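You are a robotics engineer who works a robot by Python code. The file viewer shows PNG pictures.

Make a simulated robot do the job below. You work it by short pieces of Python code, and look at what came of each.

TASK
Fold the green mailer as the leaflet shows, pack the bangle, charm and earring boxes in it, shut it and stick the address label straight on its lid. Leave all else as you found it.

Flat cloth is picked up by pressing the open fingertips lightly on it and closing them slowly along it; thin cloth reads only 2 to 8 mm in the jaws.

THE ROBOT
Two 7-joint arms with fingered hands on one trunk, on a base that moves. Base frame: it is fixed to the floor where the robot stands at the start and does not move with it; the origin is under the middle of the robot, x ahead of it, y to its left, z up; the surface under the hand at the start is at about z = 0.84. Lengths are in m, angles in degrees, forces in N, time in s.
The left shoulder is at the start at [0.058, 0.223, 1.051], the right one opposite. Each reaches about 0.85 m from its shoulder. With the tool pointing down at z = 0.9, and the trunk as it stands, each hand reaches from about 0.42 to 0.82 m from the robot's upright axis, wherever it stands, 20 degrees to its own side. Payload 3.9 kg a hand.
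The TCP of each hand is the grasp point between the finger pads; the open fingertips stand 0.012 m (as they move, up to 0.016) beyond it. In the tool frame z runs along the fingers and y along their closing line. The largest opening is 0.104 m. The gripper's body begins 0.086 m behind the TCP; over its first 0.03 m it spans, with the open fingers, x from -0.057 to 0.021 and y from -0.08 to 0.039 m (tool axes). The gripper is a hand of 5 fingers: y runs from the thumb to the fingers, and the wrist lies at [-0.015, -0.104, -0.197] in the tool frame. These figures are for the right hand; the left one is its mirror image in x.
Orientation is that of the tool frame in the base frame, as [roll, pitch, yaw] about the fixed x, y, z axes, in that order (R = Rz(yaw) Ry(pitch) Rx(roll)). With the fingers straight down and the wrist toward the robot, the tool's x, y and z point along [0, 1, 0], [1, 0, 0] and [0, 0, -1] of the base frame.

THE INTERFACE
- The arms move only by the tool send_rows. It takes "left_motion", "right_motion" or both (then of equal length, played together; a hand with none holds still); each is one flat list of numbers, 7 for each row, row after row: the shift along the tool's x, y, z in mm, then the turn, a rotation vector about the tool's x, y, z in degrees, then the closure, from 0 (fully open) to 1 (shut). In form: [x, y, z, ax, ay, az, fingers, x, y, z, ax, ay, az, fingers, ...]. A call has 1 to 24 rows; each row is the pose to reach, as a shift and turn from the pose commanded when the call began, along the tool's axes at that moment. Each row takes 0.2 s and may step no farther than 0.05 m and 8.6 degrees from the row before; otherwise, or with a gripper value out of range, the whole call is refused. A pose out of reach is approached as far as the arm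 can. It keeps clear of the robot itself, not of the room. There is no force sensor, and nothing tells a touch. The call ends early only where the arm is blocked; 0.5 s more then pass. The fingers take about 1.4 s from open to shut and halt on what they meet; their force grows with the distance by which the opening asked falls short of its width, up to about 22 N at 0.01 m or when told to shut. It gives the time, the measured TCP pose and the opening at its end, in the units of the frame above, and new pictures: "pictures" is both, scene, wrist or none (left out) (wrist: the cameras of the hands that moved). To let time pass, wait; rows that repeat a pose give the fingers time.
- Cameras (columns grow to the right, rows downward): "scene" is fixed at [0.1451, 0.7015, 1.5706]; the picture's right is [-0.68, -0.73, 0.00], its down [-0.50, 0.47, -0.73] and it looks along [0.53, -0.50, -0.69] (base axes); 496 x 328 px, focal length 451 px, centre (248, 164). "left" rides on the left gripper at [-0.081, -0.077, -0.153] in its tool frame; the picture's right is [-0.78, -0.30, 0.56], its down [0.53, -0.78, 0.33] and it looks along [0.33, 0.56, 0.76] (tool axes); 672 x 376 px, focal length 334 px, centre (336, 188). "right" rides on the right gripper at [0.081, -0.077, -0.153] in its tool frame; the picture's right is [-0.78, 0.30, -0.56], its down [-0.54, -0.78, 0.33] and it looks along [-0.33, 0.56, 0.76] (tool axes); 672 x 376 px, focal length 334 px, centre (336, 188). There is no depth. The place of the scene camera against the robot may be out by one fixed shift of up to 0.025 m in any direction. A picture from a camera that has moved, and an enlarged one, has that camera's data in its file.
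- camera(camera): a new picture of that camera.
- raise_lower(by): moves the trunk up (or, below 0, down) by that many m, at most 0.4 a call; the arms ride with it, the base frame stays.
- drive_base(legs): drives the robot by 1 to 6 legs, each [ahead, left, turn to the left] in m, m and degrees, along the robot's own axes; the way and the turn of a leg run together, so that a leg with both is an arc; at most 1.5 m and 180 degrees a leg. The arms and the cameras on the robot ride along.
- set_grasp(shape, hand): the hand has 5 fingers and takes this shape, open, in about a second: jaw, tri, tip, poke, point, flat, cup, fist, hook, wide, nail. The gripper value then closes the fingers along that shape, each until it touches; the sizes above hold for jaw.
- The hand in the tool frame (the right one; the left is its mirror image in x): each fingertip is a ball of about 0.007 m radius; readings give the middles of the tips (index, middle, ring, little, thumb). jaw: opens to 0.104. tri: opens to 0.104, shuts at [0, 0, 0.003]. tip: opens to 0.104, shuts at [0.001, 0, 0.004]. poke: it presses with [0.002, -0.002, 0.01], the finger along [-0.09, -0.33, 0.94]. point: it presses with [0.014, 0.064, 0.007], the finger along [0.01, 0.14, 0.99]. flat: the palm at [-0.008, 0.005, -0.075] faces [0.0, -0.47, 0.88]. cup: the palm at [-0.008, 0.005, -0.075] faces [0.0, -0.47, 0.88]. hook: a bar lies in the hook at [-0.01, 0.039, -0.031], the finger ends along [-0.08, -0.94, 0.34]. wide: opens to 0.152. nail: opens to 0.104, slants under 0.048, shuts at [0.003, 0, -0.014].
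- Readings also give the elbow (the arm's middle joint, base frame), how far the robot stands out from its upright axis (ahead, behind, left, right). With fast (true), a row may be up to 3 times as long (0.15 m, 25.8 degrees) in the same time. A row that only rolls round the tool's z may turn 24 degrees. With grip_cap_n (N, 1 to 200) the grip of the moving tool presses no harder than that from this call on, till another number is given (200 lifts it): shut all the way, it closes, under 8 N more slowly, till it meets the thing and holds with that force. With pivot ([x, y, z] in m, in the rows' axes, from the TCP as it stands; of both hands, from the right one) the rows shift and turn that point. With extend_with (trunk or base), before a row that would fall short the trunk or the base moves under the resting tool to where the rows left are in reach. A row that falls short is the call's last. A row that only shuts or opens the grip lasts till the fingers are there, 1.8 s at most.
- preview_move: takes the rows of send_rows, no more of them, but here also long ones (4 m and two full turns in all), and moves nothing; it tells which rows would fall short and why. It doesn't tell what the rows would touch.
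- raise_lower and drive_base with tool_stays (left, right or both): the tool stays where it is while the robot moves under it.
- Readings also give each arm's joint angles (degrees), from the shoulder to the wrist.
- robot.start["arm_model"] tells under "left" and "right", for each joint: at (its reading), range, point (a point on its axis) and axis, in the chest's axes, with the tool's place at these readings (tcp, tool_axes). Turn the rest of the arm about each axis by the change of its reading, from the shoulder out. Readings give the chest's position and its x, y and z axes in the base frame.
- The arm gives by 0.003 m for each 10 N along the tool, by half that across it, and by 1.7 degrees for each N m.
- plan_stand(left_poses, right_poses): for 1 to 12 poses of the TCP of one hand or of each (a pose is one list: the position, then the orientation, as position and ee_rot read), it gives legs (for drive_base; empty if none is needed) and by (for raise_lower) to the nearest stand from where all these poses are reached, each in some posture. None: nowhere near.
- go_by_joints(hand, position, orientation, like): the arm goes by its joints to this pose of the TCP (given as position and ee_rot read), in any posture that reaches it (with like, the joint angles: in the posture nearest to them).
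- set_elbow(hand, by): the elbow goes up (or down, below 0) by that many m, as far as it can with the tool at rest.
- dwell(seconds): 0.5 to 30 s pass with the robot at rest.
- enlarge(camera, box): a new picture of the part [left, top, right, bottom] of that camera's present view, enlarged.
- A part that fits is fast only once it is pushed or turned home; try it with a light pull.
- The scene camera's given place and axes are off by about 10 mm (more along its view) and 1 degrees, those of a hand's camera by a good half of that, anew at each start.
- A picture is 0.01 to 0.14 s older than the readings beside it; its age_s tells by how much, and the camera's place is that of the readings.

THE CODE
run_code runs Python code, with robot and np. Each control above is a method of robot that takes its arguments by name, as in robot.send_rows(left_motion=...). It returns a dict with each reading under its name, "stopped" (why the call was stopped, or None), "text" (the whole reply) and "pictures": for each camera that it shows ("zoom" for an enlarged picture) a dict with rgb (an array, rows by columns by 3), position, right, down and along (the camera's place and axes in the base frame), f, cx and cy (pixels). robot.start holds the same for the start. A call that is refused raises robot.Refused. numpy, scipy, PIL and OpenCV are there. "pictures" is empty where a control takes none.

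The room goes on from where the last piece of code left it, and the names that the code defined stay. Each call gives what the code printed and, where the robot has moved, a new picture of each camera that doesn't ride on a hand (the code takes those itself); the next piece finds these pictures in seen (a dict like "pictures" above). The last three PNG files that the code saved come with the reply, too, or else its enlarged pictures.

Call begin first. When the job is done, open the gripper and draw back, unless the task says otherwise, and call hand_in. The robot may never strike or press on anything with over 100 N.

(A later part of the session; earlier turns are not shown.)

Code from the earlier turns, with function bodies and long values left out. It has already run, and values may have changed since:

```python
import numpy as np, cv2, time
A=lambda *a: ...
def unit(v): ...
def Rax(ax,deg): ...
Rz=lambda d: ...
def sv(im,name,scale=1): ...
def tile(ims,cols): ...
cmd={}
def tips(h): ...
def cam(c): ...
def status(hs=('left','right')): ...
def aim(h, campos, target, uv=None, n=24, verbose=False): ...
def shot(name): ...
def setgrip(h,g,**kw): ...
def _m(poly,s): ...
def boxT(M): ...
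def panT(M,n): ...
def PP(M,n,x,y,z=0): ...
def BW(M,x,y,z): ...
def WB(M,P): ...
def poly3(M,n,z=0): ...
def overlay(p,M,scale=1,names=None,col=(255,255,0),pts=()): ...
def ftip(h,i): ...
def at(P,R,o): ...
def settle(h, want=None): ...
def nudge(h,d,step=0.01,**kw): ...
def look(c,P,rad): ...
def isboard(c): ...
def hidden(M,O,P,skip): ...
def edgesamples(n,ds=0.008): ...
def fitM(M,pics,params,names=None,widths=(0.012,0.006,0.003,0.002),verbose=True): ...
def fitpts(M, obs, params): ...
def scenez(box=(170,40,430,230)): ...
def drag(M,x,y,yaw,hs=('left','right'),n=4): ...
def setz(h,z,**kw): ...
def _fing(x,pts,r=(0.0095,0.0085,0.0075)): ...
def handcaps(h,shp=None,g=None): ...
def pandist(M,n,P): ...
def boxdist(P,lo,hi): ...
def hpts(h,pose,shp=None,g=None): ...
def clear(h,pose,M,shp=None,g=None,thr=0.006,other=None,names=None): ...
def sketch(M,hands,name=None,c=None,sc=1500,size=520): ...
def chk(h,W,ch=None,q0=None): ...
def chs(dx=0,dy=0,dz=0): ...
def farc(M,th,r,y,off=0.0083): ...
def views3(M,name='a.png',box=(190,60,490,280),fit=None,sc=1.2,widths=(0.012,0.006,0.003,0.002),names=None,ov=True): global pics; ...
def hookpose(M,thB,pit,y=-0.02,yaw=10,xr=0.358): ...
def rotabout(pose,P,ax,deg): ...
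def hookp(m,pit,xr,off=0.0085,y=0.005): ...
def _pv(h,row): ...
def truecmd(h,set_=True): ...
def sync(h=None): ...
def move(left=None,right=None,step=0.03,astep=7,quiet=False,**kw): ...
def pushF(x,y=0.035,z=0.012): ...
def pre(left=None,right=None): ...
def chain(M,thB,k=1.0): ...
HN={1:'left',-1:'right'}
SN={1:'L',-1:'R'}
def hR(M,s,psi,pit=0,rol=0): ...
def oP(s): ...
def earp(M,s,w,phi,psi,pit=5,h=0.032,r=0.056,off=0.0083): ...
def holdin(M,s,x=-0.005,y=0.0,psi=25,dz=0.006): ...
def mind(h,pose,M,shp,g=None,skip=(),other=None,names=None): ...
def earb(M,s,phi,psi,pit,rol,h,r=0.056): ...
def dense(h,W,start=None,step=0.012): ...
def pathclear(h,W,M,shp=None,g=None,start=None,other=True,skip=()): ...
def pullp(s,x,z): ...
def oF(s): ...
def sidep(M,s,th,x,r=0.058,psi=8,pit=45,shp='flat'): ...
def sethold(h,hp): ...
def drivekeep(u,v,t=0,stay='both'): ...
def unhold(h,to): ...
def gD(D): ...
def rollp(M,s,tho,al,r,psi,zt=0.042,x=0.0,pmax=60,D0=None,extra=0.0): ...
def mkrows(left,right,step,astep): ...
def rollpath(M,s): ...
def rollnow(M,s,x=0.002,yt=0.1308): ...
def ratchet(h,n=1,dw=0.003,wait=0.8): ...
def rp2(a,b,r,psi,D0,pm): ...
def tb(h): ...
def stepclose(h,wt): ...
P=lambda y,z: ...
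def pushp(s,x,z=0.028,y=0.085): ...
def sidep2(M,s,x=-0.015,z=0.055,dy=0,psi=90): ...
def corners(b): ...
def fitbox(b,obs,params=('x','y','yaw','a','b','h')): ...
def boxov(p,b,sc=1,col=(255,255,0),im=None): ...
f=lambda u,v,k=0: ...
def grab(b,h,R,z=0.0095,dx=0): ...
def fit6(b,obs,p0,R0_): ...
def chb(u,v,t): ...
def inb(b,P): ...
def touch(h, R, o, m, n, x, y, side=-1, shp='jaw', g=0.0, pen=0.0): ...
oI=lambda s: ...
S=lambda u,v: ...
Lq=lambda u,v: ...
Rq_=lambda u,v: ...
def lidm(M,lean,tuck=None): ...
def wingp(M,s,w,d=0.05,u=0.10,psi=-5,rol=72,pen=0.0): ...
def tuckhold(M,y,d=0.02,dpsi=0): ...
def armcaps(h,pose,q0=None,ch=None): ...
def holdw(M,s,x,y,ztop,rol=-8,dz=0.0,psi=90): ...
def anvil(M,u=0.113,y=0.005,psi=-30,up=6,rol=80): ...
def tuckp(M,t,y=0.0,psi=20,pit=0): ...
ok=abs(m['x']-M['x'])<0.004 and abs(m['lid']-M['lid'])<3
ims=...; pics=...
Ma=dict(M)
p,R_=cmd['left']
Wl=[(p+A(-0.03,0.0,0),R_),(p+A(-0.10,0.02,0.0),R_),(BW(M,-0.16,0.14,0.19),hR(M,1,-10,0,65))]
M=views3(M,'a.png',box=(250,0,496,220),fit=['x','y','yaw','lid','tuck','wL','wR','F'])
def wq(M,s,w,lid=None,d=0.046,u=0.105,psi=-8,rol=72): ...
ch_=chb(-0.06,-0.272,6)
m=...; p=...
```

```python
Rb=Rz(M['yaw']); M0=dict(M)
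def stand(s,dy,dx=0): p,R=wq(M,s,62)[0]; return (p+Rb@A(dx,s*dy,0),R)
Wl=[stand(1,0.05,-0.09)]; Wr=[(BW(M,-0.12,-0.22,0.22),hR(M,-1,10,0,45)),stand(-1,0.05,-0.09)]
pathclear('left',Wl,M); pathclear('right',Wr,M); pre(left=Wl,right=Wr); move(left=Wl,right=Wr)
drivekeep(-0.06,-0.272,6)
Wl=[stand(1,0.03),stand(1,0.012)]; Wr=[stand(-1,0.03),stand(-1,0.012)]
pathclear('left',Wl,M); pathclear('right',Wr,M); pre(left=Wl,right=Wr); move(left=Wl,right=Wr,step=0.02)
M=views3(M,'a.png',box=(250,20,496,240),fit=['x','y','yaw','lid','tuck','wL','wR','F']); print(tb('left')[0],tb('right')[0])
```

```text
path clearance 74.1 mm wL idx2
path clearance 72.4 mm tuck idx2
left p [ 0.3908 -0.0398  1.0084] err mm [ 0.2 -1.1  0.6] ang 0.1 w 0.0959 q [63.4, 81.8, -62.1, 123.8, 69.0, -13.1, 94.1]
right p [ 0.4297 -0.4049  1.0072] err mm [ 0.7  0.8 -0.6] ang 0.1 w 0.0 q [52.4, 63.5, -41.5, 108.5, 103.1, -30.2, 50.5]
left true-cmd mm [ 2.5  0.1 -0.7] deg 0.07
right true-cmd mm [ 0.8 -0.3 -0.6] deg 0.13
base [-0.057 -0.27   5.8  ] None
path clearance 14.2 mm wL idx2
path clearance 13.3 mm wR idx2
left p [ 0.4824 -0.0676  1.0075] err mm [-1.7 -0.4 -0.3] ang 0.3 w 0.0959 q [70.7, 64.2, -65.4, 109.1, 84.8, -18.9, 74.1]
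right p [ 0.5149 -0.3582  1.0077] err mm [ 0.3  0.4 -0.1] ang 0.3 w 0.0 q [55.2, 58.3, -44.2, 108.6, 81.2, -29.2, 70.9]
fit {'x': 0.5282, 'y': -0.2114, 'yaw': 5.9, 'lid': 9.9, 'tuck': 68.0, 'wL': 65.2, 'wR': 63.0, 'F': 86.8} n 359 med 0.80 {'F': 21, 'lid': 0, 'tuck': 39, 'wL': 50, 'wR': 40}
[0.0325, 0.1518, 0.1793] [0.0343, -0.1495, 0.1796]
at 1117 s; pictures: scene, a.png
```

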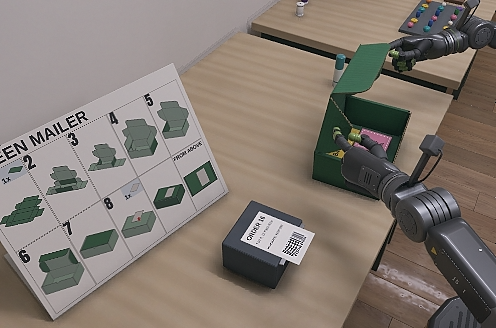

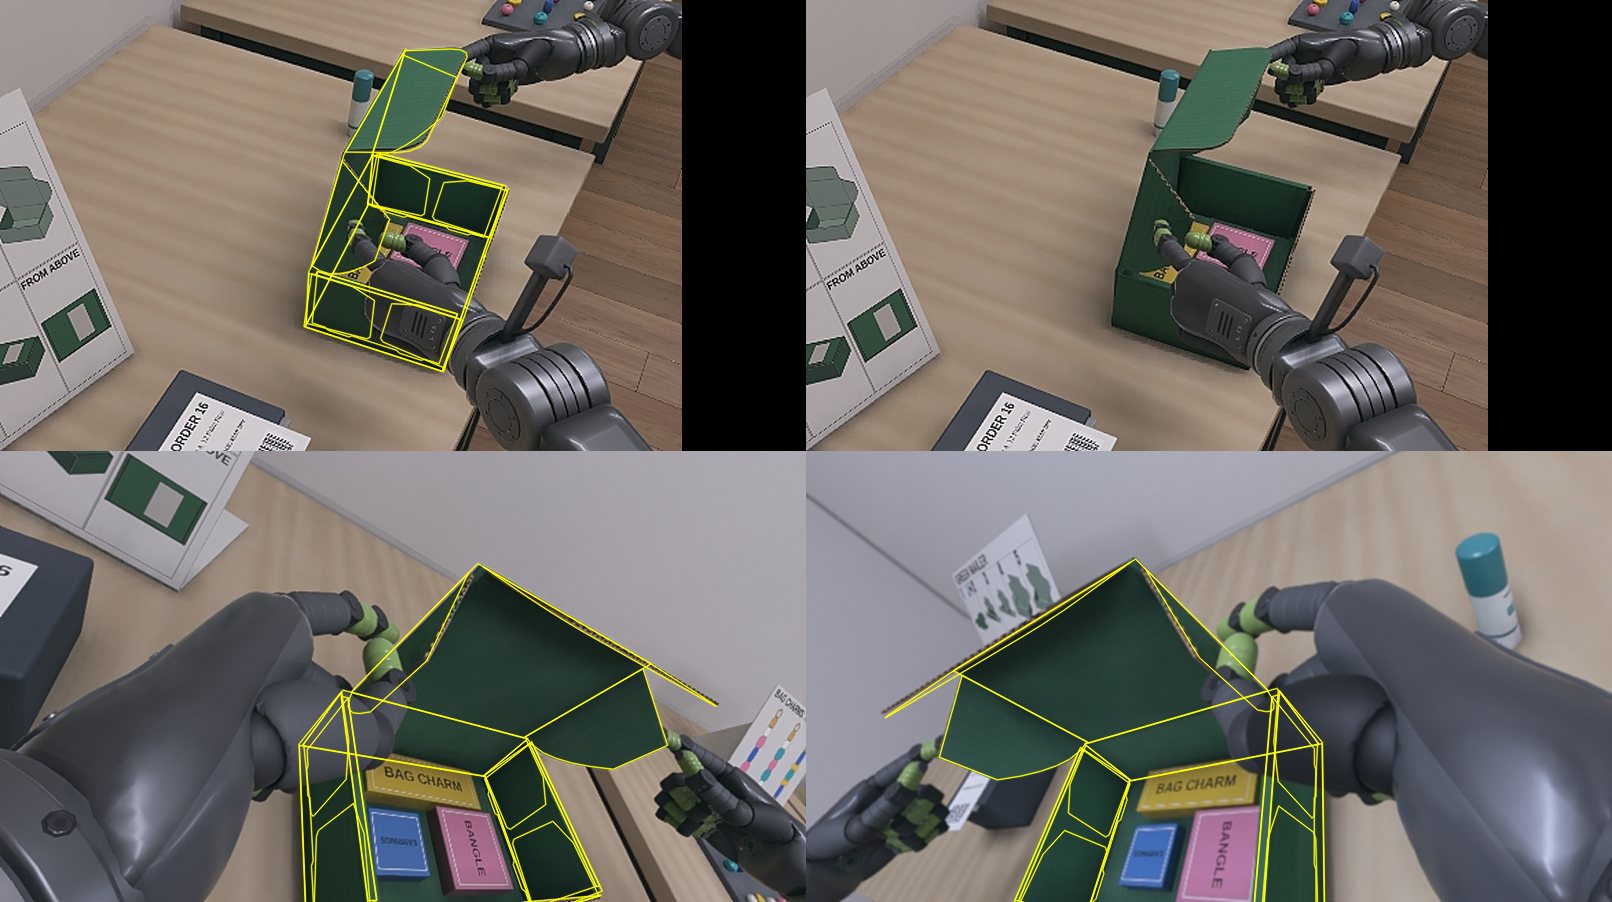

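```python
M0=dict(M); M0['x']-=0.001
ws=(63,72,80,88,95)
move(left=[wq(M0,1,w)[0] for w in ws],right=[wq(M0,-1,w)[0] for w in ws],step=0.004)
m=dict(M); m.update(wL=95,wR=95)
m=views3(m,'a.png',box=(250,20,496,240),fit=['x','y','yaw','lid','tuck','wL','wR']); print(tb('left')[0],tb('right')[0])
```

```text
left p [ 0.4751 -0.1066  1.0054] err mm [-1.5 -0.2 -1.1] ang 0.2 w 0.0 q [68.6, 60.6, -63.5, 113.5, 63.6, -21.9, 94.3]
right p [ 0.4999 -0.326   1.0059] err mm [ 0.6 -1.4 -0.6] ang 0.2 w 0.0 q [54.4, 55.0, -44.1, 113.0, 67.6, -31.4, 83.4]
fit {'x': 0.5258, 'y': -0.2119, 'yaw': 5.7, 'lid': 10.4, 'tuck': 68.2, 'wL': 94.0, 'wR': 95.4} n 356 med 0.97 {'lid': 0, 'tuck': 40, 'wL': 47, 'wR': 47}
[0.0212, 0.1141, 0.1773] [0.0223, -0.1153, 0.177]
at 1120 s; pictures: scene, a.png
```

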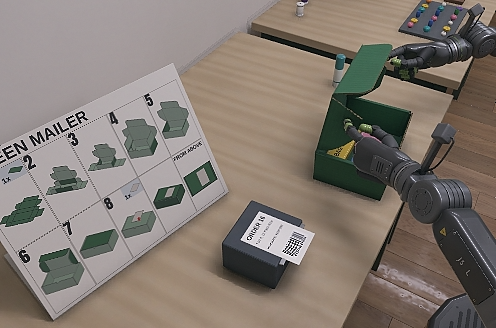

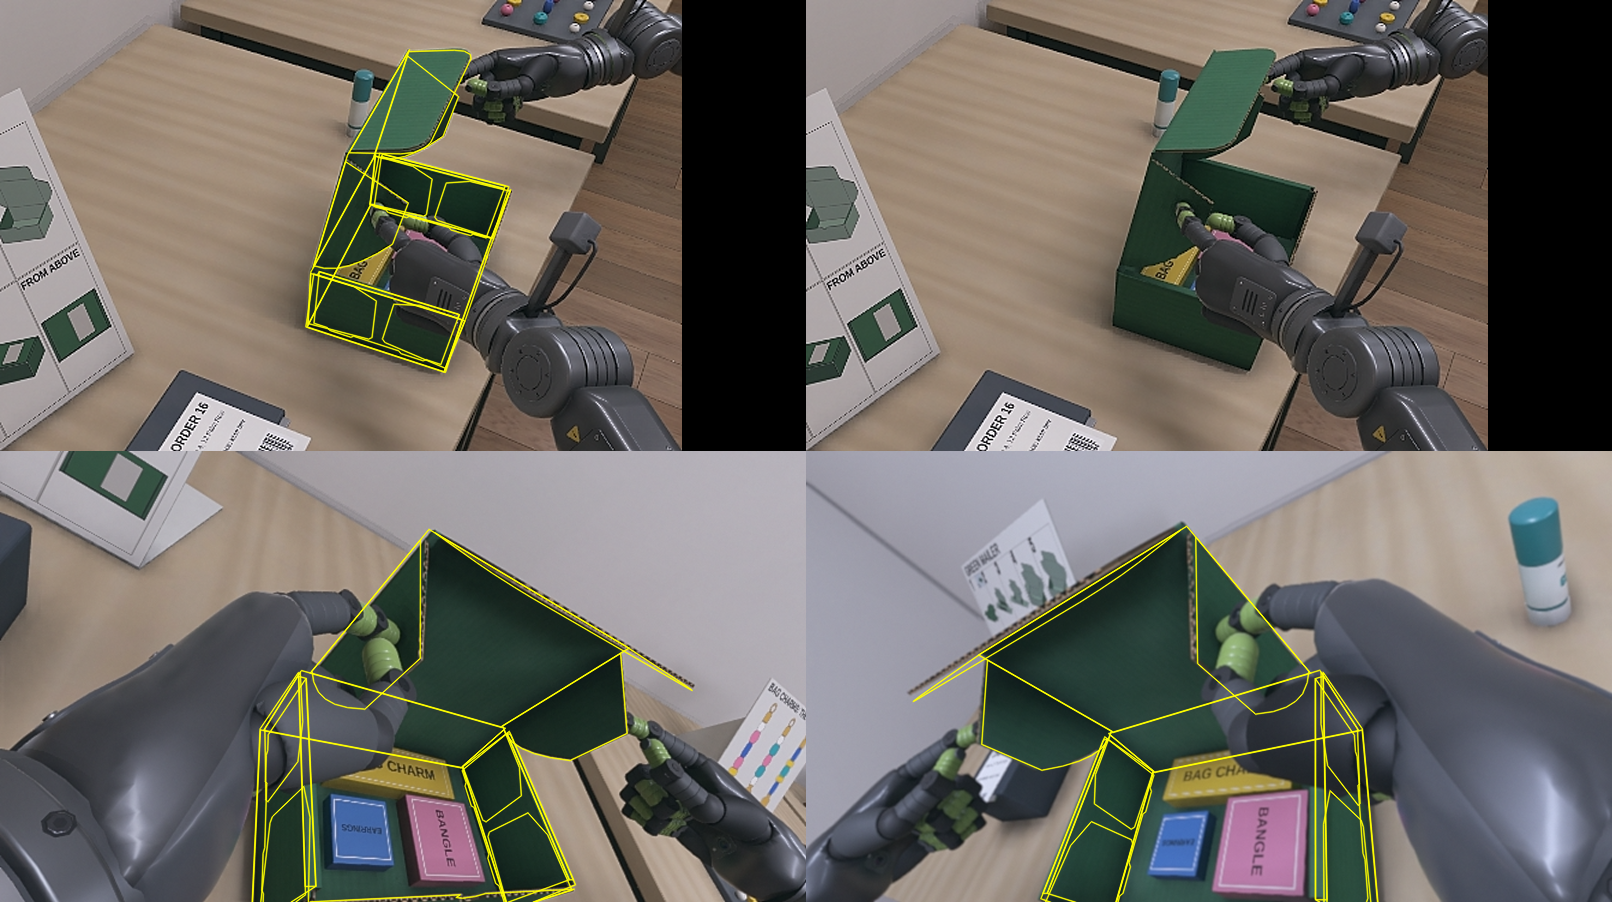

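```python
def carry(ls,w=95.5):
    move(left=[wq(M0,1,w,l)[0] for l in ls],right=[wq(M0,-1,w,l)[0] for l in ls],step=0.004,quiet=True)
carry((13,17,21,25))
m['lid']=21
m=views3(m,'a.png',box=(250,20,496,240),fit=['x','y','yaw','lid','tuck','wL','wR']); print(tb('left')[0],tb('right')[0])
def onwing(m):
    for s in(1,-1):
        R,t=panT(m,'w'+SN[s]); q=(tips(HN[s])[0]-t)@R; print(HN[s],'u %.3f d %.3f'%(q[0]-0.1537,q[1]*s-0.111),round(q[2],4))
onwing(m)
```

```text
fit {'x': 0.5227, 'y': -0.2107, 'yaw': 6.6, 'lid': 15.8, 'tuck': 67.9, 'wL': 97.1, 'wR': 95.4} n 402 med 1.02 {'lid': 0, 'tuck': 52, 'wL': 53, 'wR': 39}
[-0.0031, 0.1126, 0.1602] [-0.0032, -0.1127, 0.1592]
left u 0.096 d 0.059 -0.0076
right u 0.095 d 0.062 -0.009
at 1123 s; pictures: scene, a.png
```

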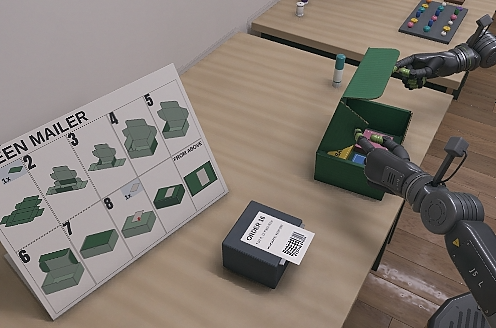

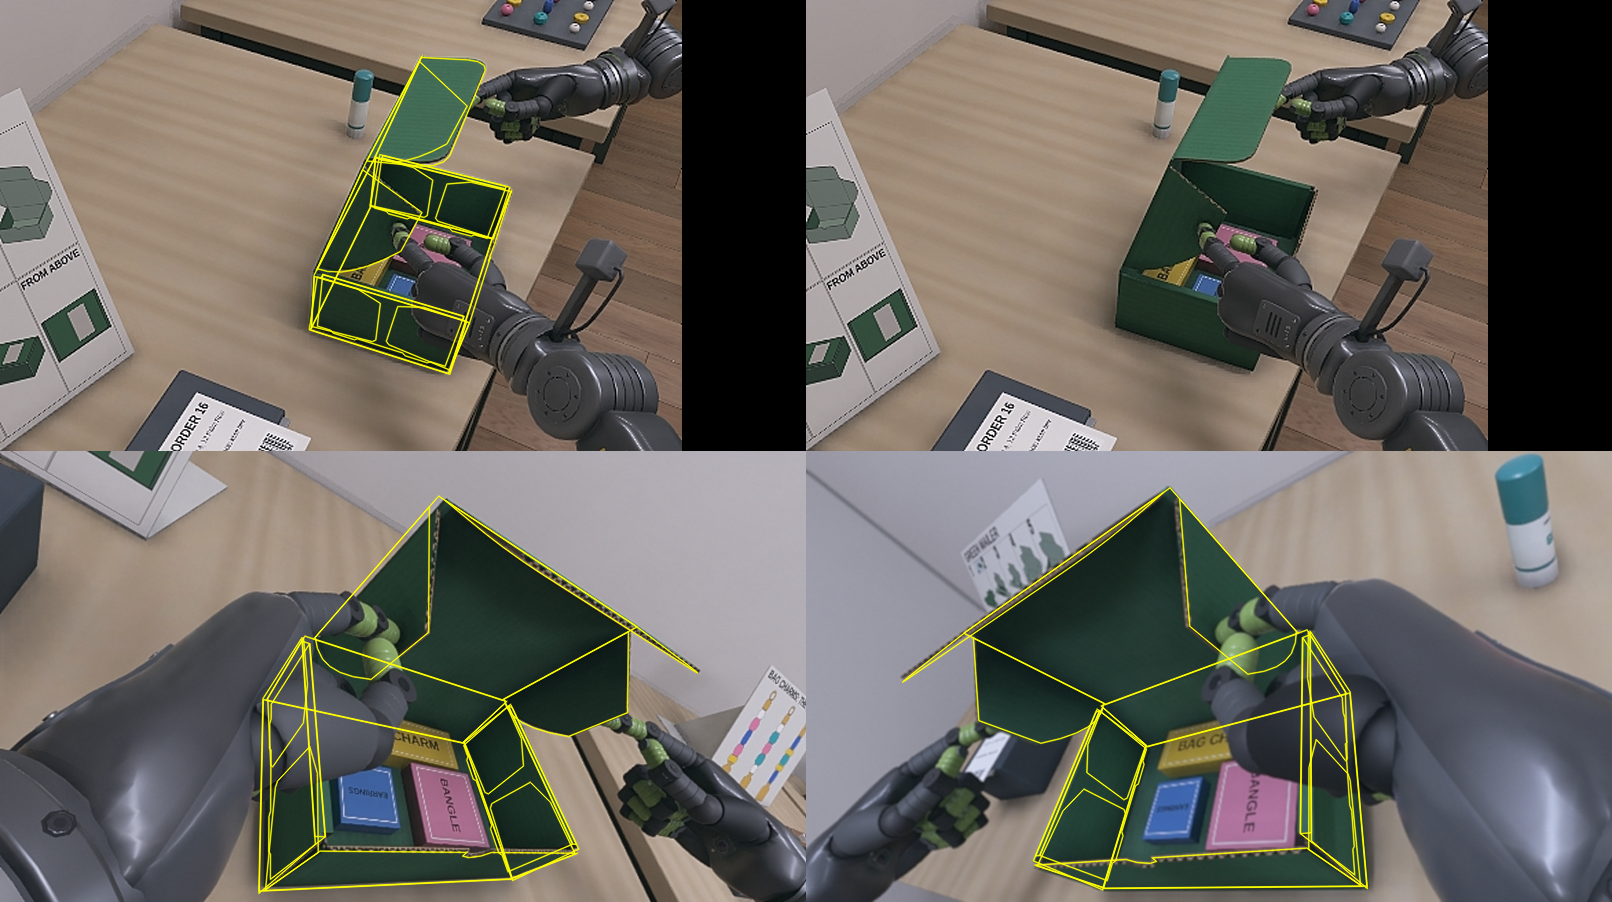

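```python
M0=dict(m); M0['lid']=12; M0['yaw']=6.1; M0['x']=0.5235; M0['y']=-0.2112
seq=[(88,15,0.058,0.098),(86,13,0.04,0.108),(86,11,0.018,0.118),(94,11,0.017,0.118)]
for s in(1,-1): print([clear(HN[s],wq(M0,s,w,l,d,u)[0],wq(M0,s,w,l,d,u)[1],'point',0,thr=0.008) for w,l,d,u in seq])
move(left=[wq(M0,1,w,l,d,u)[0] for w,l,d,u in seq],right=[wq(M0,-1,w,l,d,u)[0] for w,l,d,u in seq],step=0.006)
m=dict(M0); m.update(wL=92,wR=92,lid=10)
m=views3(m,'a.png',box=(250,20,496,240),fit=['x','y','yaw','lid','tuck','wL','wR']); onwing(m)
```

```text
[{'wL': 'idx2:0'}, {'wL': 'idx2:0'}, {'wL': 'idx2:-0'}, {'wL': 'idx2:0'}]
[{'wR': 'idx2:0'}, {'wR': 'idx2:-0'}, {'wR': 'idx2:-0'}, {'wR': 'idx2:0'}]
left p [ 0.4981 -0.1001  1.0199] err mm [ 0.6  0.7 -1.9] ang 0.2 w 0.0 q [72.4, 58.4, -64.3, 108.5, 72.3, -22.9, 86.7]
right p [ 0.5205 -0.325   1.0211] err mm [-1.  -0.4 -0.7] ang 0.4 w 0.0957 q [58.8, 52.9, -45.3, 108.3, 72.1, -32.9, 79.6]
fit {'x': 0.5392, 'y': -0.2113, 'yaw': 6.7, 'lid': 5.3, 'tuck': 86.5, 'wL': 90.3, 'wR': 93.5} n 277 med 1.20 {'lid': 0, 'tuck': 20, 'wL': 33, 'wR': 26}
left u 0.114 d 0.044 -0.0079
right u 0.115 d 0.047 -0.0094
at 1127 s; pictures: scene, a.png
```

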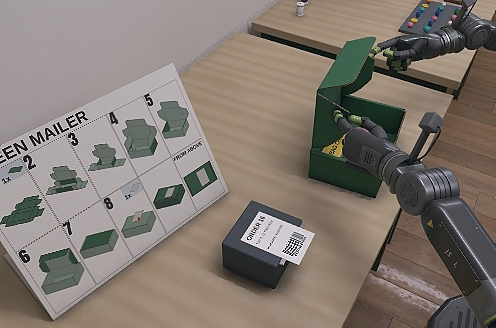

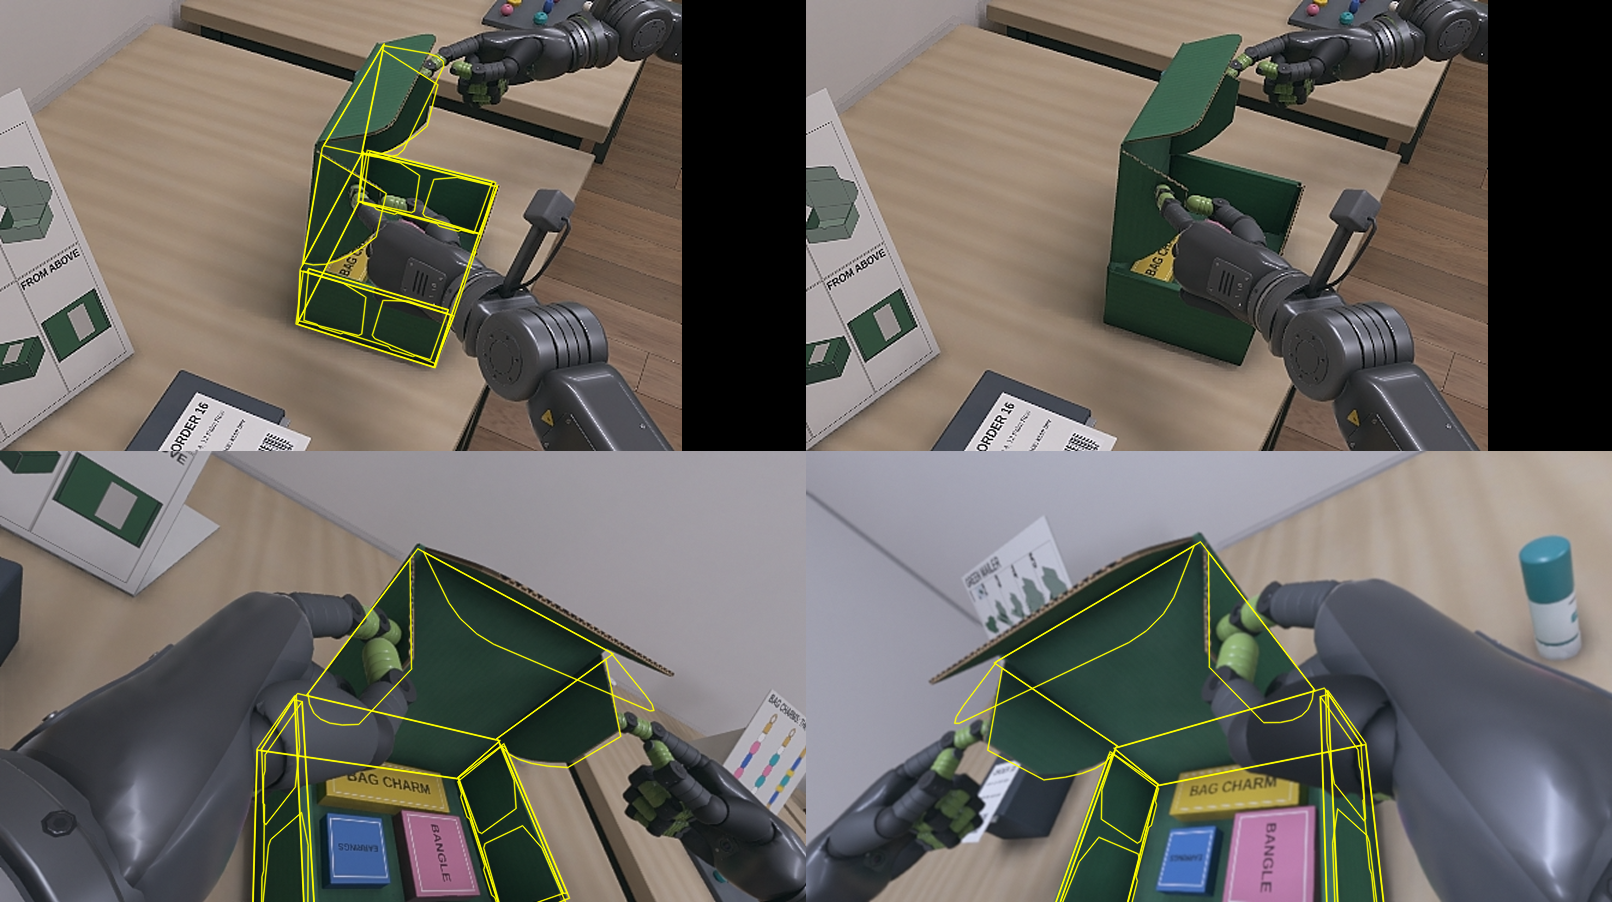

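```python
m['tuck']=68; m['lid']=3; m=fitM(m,pics,['x','y','yaw','lid','tuck','wL','wR'],widths=(0.006,0.003,0.002)); M0=dict(m)
seq=[(82,4,0.048,0.114),(72,6,0.048,0.114),(60,8,0.048,0.114)]
Wl=[wq(M0,1,*a)[0] for a in seq]; Wr=[wq(M0,-1,*a)[0] for a in seq]; Rb=Rz(M0['yaw'])
Wl.append((Wl[-1][0]+Rb@A(0.01,0.012,0),Wl[-1][1])); Wr.append((Wr[-1][0]+Rb@A(0.01,-0.012,0),Wr[-1][1]))
move(left=Wl,right=Wr,step=0.006)
m.update(wL=65,wR=64,lid=8)
M=views3(m,'a.png',box=(250,20,496,240),fit=['x','y','yaw','lid','tuck','wL','wR'])
```

```text
fit {'x': 0.5393, 'y': -0.2109, 'yaw': 6.8, 'lid': 3.2, 'tuck': 66.3, 'wL': 90.7, 'wR': 92.8} n 387 med 0.80 {'lid': 0, 'tuck': 93, 'wL': 48, 'wR': 48}
left p [ 0.5036 -0.0667  1.0191] err mm [-0.4 -1.4  1.2] ang 0.2 w 0.0 q [73.9, 61.7, -66.8, 105.5, 84.5, -20.2, 75.3]
right p [ 0.5385 -0.3616  1.0181] err mm [-0.7 -0.9  0.2] ang 0.2 w 0.0957 q [58.8, 55.6, -44.7, 102.2, 88.7, -31.6, 62.7]
fit {'x': 0.5392, 'y': -0.2112, 'yaw': 6.8, 'lid': 6.5, 'tuck': 67.8, 'wL': 70.5, 'wR': 70.9} n 345 med 1.05 {'lid': 0, 'tuck': 39, 'wL': 47, 'wR': 47}
at 1129 s; pictures: scene, a.png
```

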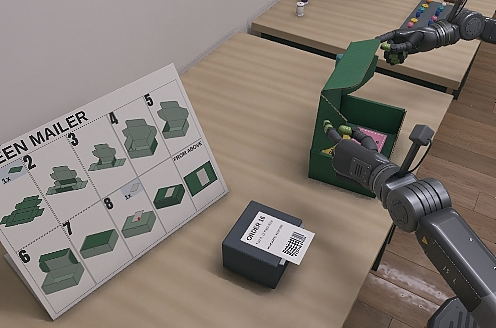

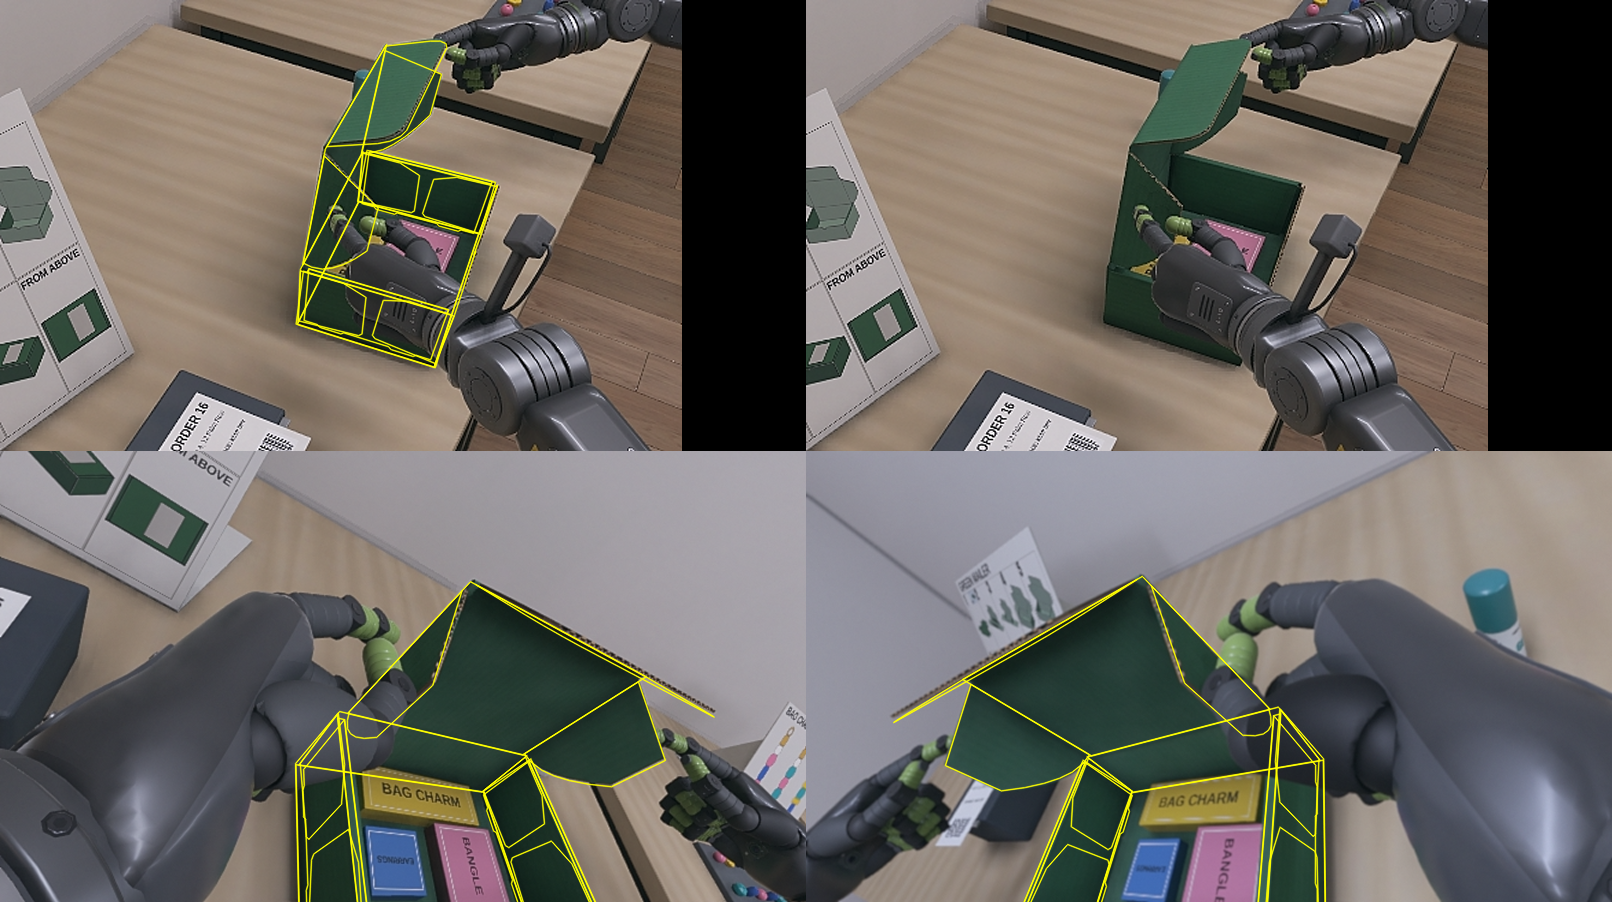

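```python
M0=dict(M); D_,U_=0.014,0.12; Rb=Rz(M0['yaw'])
def off(w,s,dy): return (w[0]+Rb@A(0,s*dy,0),w[1])
l0=M0['lid']
Wl=[off(wq(M0,1,68,l0,D_,U_)[0],1,0.012)]+[wq(M0,1,w,l0,D_,U_)[0] for w in(68,82,94)]
Wr=[off(wq(M0,-1,68,l0,D_,U_)[0],-1,0.012)]+[wq(M0,-1,w,l0,D_,U_)[0] for w in(68,82,94)]
move(left=Wl[:2],right=Wr[:2],step=0.008,quiet=True); move(left=Wl[2:],right=Wr[2:],step=0.0015)
m=dict(M0); m.update(wL=90,wR=90)
m=views3(m,'a.png',box=(250,20,496,240),fit=['x','y','yaw','lid','tuck','wL','wR']); onwing(m)
```

```text
left p [ 0.5237 -0.0997  1.0255] err mm [-0.2 -0.2 -0.6] ang 0.7 w 0.0957 q [75.0, 55.2, -65.9, 103.6, 72.7, -23.4, 86.3]
right p [ 0.55   -0.3249  1.026 ] err mm [-0.6 -1.4 -0.1] ang 0.2 w 0.0957 q [62.5, 49.7, -47.0, 100.7, 79.4, -33.1, 70.9]
fit {'x': 0.5388, 'y': -0.2091, 'yaw': 6.9, 'lid': 8.9, 'tuck': 64.9, 'wL': 78.9, 'wR': 80.0} n 349 med 0.89 {'lid': 0, 'tuck': 101, 'wL': 34, 'wR': 41}
left u 0.119 d 0.010 -0.0038
right u 0.121 d 0.013 -0.0095
at 1133 s; pictures: scene, a.png
```

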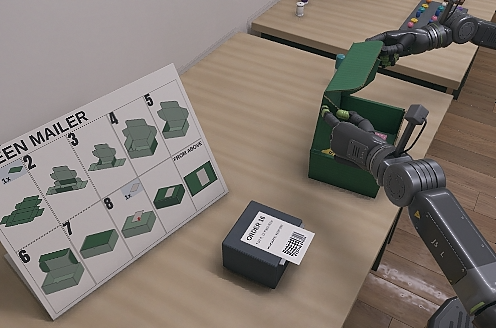

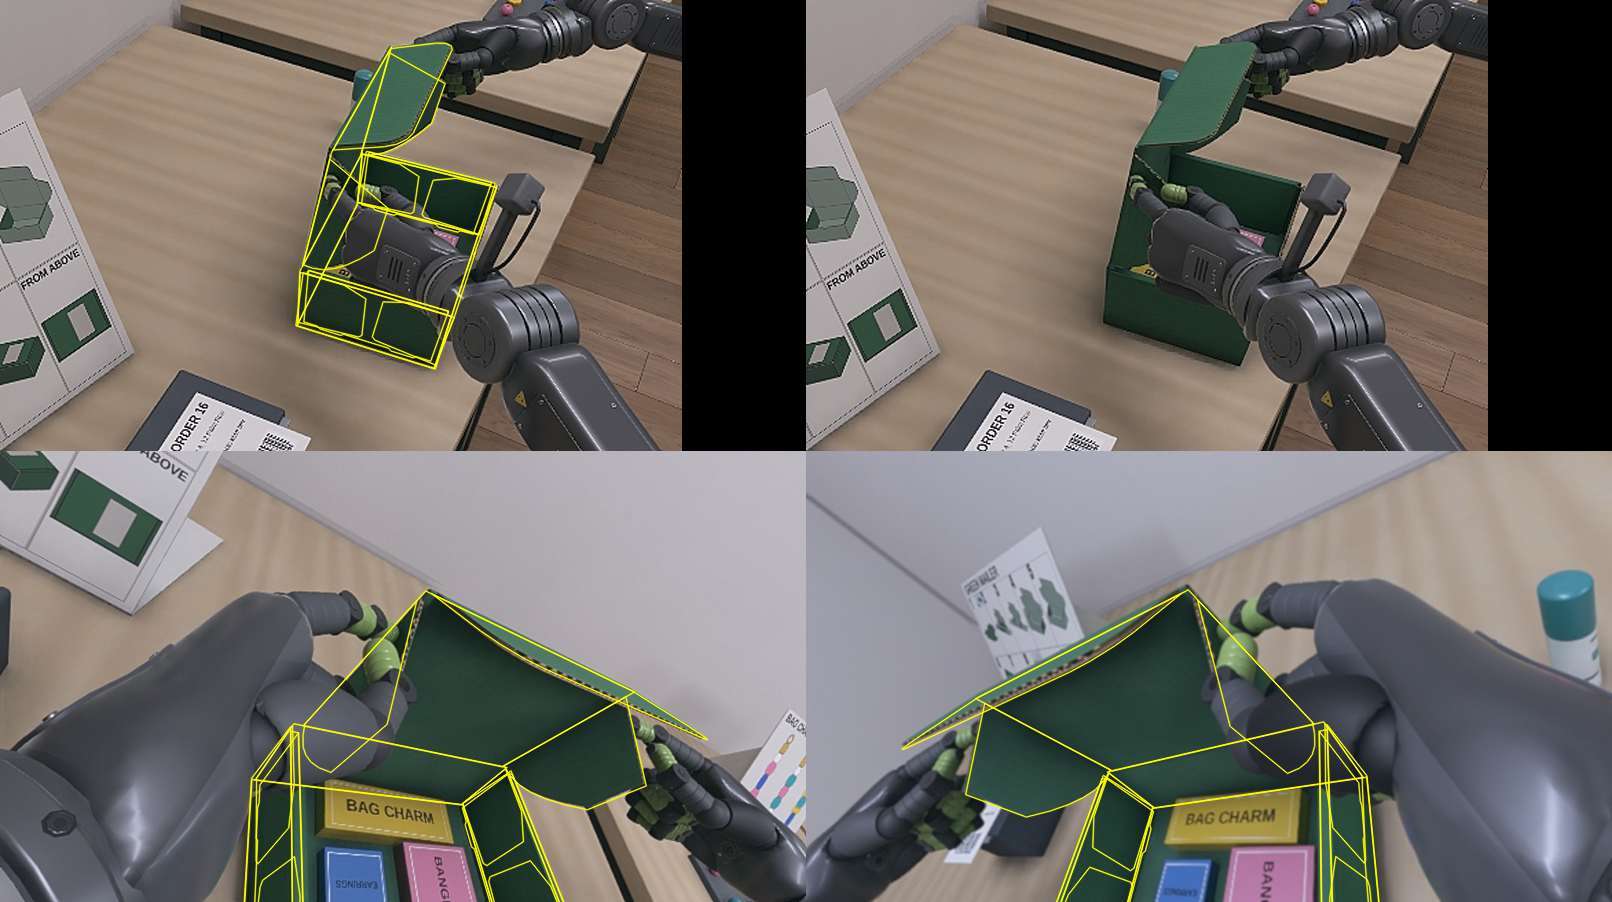

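```python
def quickfit(m,params=('x','y','yaw','lid','wL','wR','tuck'),widths=(0.008,0.004,0.002)):
    global pics
    pics=[scenez((250,20,496,240)),cam('left'),cam('right')]; return fitM(m,pics,list(params),widths=widths)
def show(m,name='a.png'): sv(tile([overlay(pics[0],m,1.2*376/328),cv2.resize(pics[0]['rgb'],None,fx=1.2*376/328,fy=1.2*376/328),overlay(pics[1],m,1.2),overlay(pics[2],m,1.2)],2),name)
for k in range(3):
    move(left=(cmd['left'][0]+Rb@A(-0.0008,-0.0015,0),None),right=(cmd['right'][0]+Rb@A(-0.0008,0.0015,0),None),quiet=True)
    m['wL']+=4; m['wR']+=4; m=quickfit(m); onwing(m)
    if (m['wL']+m['wR'])/2>92.5: break
status(); show(m)
```

```text
fit {'x': 0.5387, 'y': -0.2102, 'yaw': 7.0, 'lid': 9.0, 'wL': 82.5, 'wR': 86.4, 'tuck': 64.0} n 351 med 0.97 {'lid': 0, 'tuck': 100, 'wL': 33, 'wR': 41}
left u 0.120 d 0.012 -0.003
right u 0.120 d 0.011 -0.0074
fit {'x': 0.5385, 'y': -0.2106, 'yaw': 6.9, 'lid': 8.7, 'wL': 84.6, 'wR': 88.0, 'tuck': 64.3} n 353 med 0.90 {'lid': 0, 'tuck': 99, 'wL': 33, 'wR': 42}
left u 0.120 d 0.012 -0.0052
right u 0.121 d 0.011 -0.0056
fit {'x': 0.5391, 'y': -0.2121, 'yaw': 6.9, 'lid': 9.2, 'wL': 87.0, 'wR': 94.4, 'tuck': 65.5} n 328 med 0.88 {'lid': 0, 'tuck': 89, 'wL': 35, 'wR': 42}
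left u 0.119 d 0.012 -0.0051
right u 0.121 d 0.011 -0.0073
left p [ 0.5222 -0.1022  1.0257] err mm [ 0.1  2.1 -0.4] ang 0.7 w 0.0961 q [74.7, 55.1, -65.4, 104.5, 70.2, -23.9, 88.6]
right p [ 0.5488 -0.3232  1.0265] err mm [ 1.2 -3.9  0.4] ang 0.6 w 0.0002 q [62.3, 49.7, -47.0, 101.6, 77.3, -33.0, 73.1]
at 1136 s; pictures: scene, a.png
```

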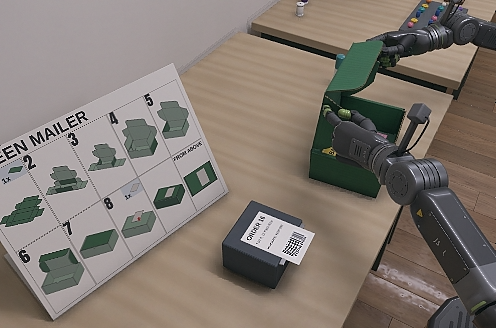

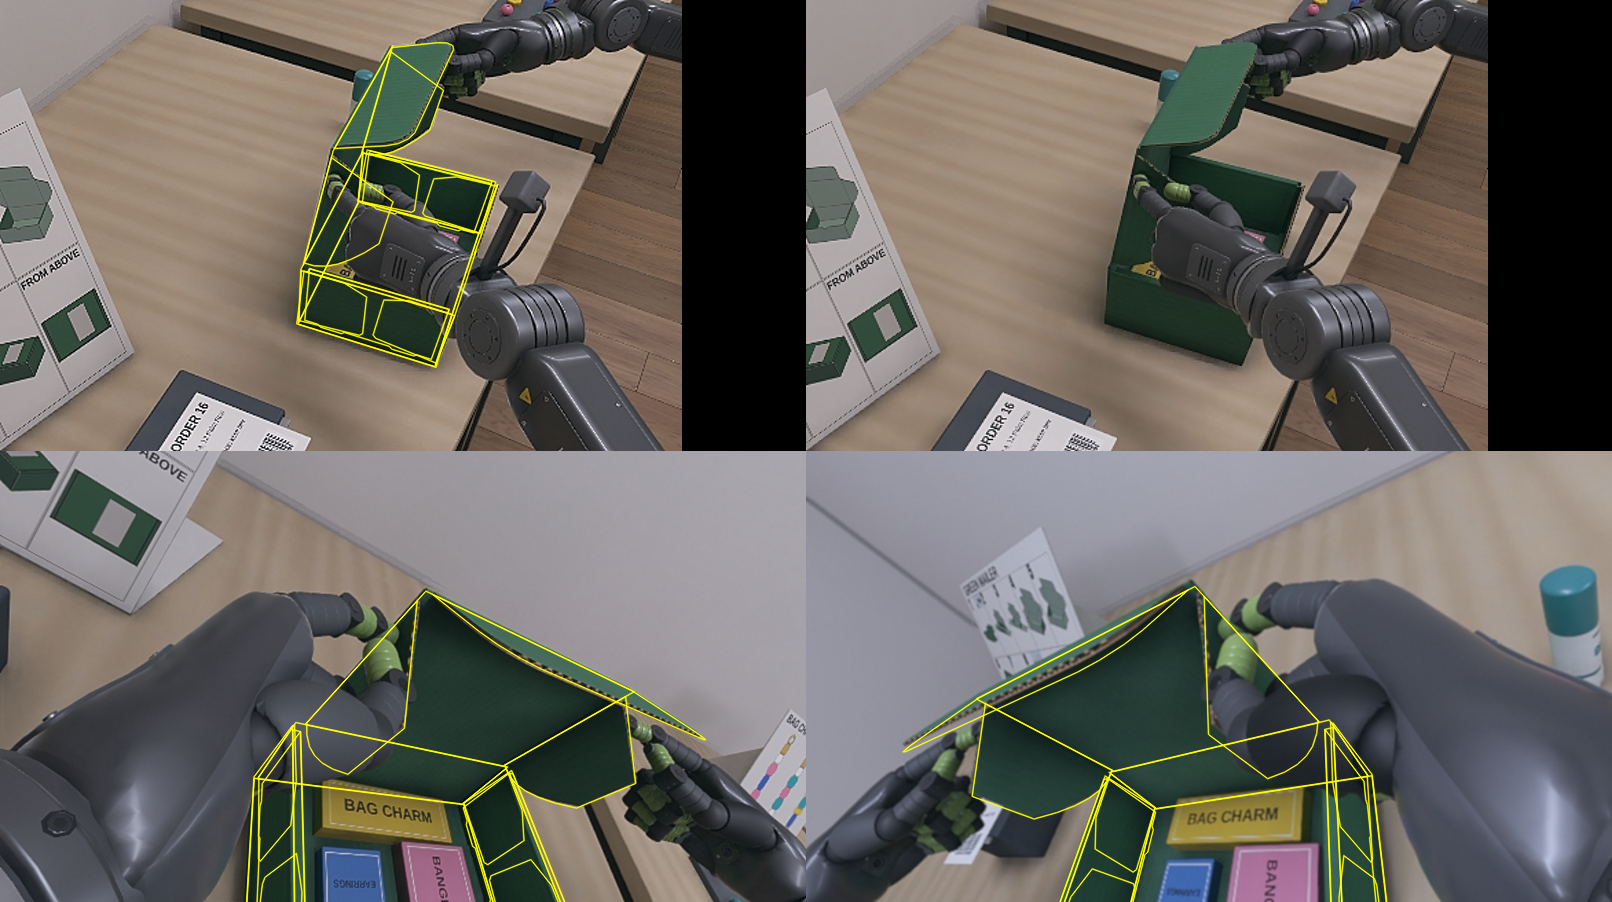

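```python
move(left=(cmd['left'][0]+Rb@A(-0.0015,-0.002,0),None),quiet=True)
M0=dict(m); Hh=PP(M0,'B',0.1537,0); ax=Rz(M0['yaw'])@A(0,-1,0)
P0={h:cmd[h][0]+cmd[h][1]@oP(s) for s,h in((1,'left'),(-1,'right'))}; RR={h:cmd[h][1] for h in P0}
def carry(das,bias=0.001,dy=0):
    W={}
    for s,h in((1,'left'),(-1,'right')):
        W[h]=[]
        for a in das:
            P=Hh+Rax(ax,a)@(P0[h]-Hh); r=P-Hh; r-=ax*(r@ax); P=P-unit(r)*bias+ax*s*dy
            W[h].append((P-RR[h]@oP(s),RR[h]))
    move(left=W['left'],right=W['right'],step=0.004,quiet=True)
carry((2,5,8)); m['lid']+=7; m['wL']+=3; m=quickfit(m); onwing(m)
carry((12,16)); m['lid']+=7; m=quickfit(m); onwing(m); status(); show(m)
```

```text
fit {'x': 0.5381, 'y': -0.2119, 'yaw': 7.0, 'lid': 16.4, 'wL': 91.1, 'wR': 95.9, 'tuck': 64.5} n 337 med 0.77 {'lid': 0, 'tuck': 111, 'wL': 37, 'wR': 24}
left u 0.122 d 0.012 -0.0056
right u 0.121 d 0.011 -0.0077
fit {'x': 0.5374, 'y': -0.2121, 'yaw': 7.1, 'lid': 23.4, 'wL': 95.1, 'wR': 96.0, 'tuck': 64.5} n 317 med 0.67 {'lid': 0, 'tuck': 116, 'wL': 34, 'wR': 22}
left u 0.121 d 0.014 -0.005
right u 0.122 d 0.013 -0.0071
left p [ 0.4902 -0.1075  1.0159] err mm [0.6 2.8 1.7] ang 1.0 w 0.0 q [69.2, 58.2, -62.1, 111.8, 60.3, -24.3, 97.4]
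right p [ 0.5178 -0.3272  1.0168] err mm [ 1.5 -4.2  2.3] ang 0.9 w 0.0 q [57.9, 53.6, -45.8, 108.7, 72.2, -31.2, 79.1]
at 1140 s; pictures: scene, a.png
```

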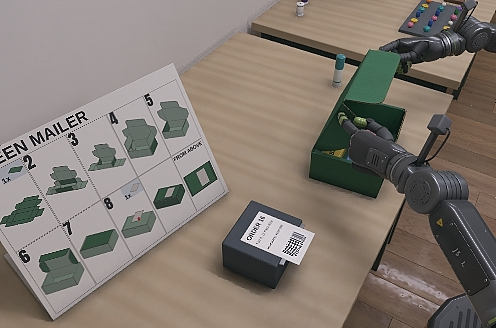

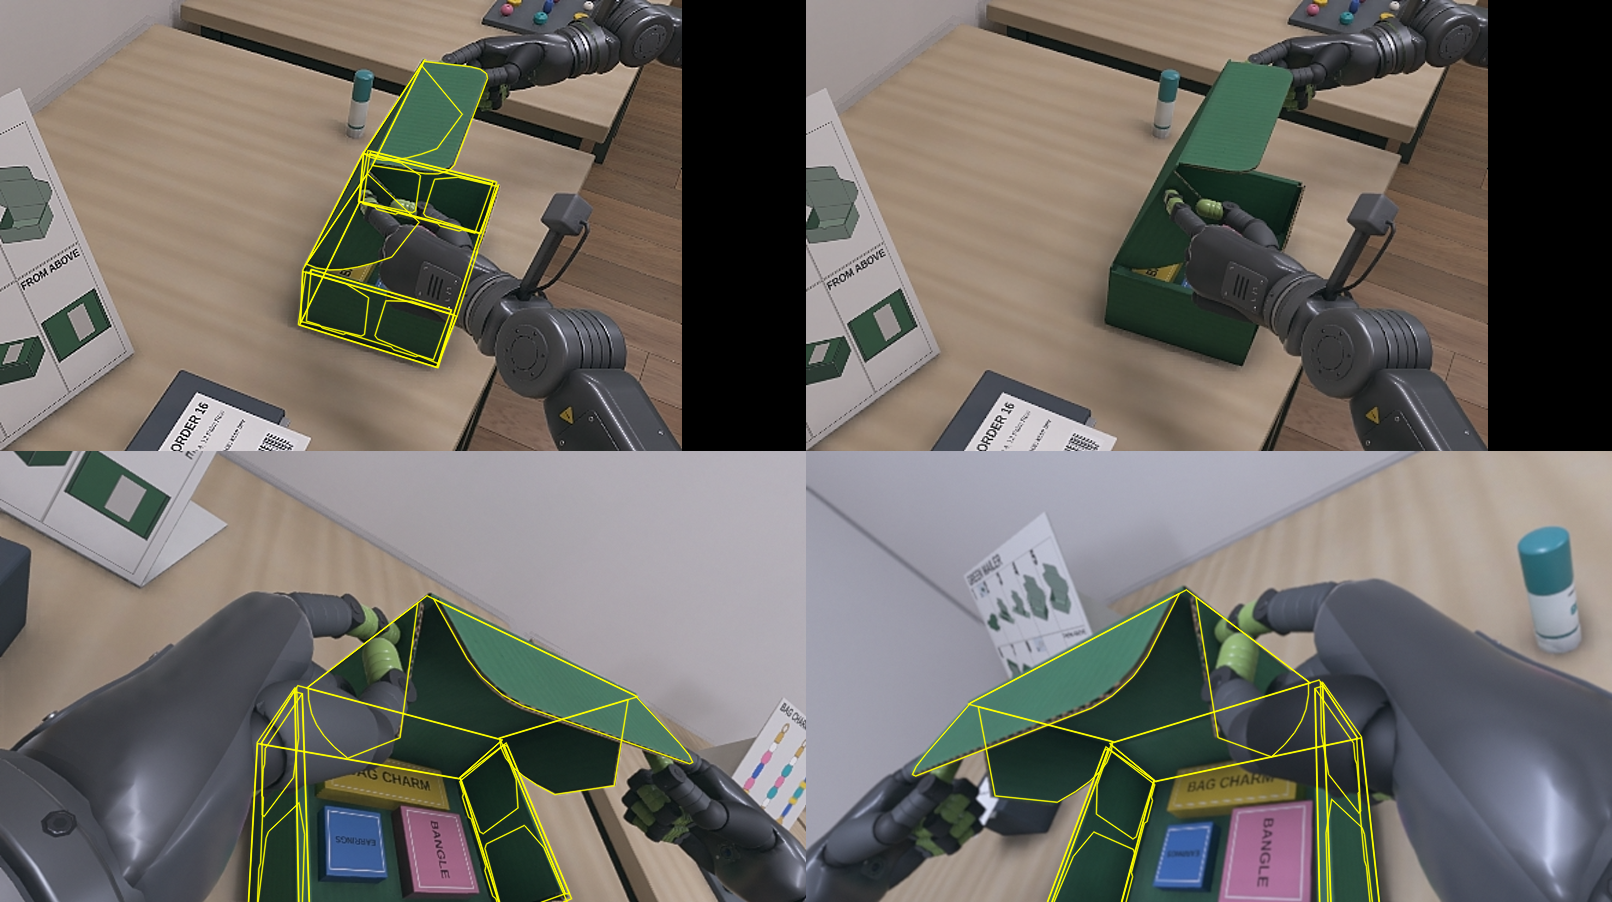

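```python
carry((20,24,28)); m['lid']+=12; m=quickfit(m); onwing(m); status()
if abs(m['lid']-M0['lid']-28)<5 and abs(m['x']-M0['x'])<0.006:
    carry((32,36,40,44)); m['lid']+=16; m=quickfit(m); onwing(m); status()
show(m)
```

```text
fit {'x': 0.537, 'y': -0.2091, 'yaw': 7.5, 'lid': 34.9, 'wL': 98.1, 'wR': 93.2, 'tuck': 62.1} n 378 med 0.83 {'lid': 0, 'tuck': 117, 'wL': 36, 'wR': 19}
left u 0.121 d 0.013 -0.0027
right u 0.121 d 0.015 -0.009
left p [ 0.47   -0.1097  1.0038] err mm [1.4 3.1 3.3] ang 1.0 w 0.096 q [65.4, 60.4, -61.1, 116.3, 53.1, -23.4, 103.3]
right p [ 0.4961 -0.3286  1.0028] err mm [ 0.8 -3.   1.9] ang 0.9 w 0.0959 q [53.9, 56.0, -44.9, 113.2, 68.4, -29.5, 82.5]
fit {'x': 0.5364, 'y': -0.2101, 'yaw': 7.5, 'lid': 56.1, 'wL': 101.5, 'wR': 122.4, 'tuck': 39.0} n 159 med 0.55 {'lid': 0, 'tuck': 21, 'wL': 4, 'wR': 5}
left u 0.120 d 0.006 0.0029
right u 0.122 d 0.005 -0.0066
left p [ 0.4466 -0.1171  0.9769] err mm [ 0.7 -1.6  0.9] ang 0.3 w 0.096 q [58.6, 61.8, -58.7, 120.2, 46.4, -22.6, 107.0]
right p [ 0.4712 -0.3286  0.9768] err mm [-1.2 -0.3  0.2] ang 0.2 w 0.0959 q [49.5, 58.9, -45.8, 117.3, 64.3, -25.8, 85.5]
at 1145 s; pictures: scene, a.png
```

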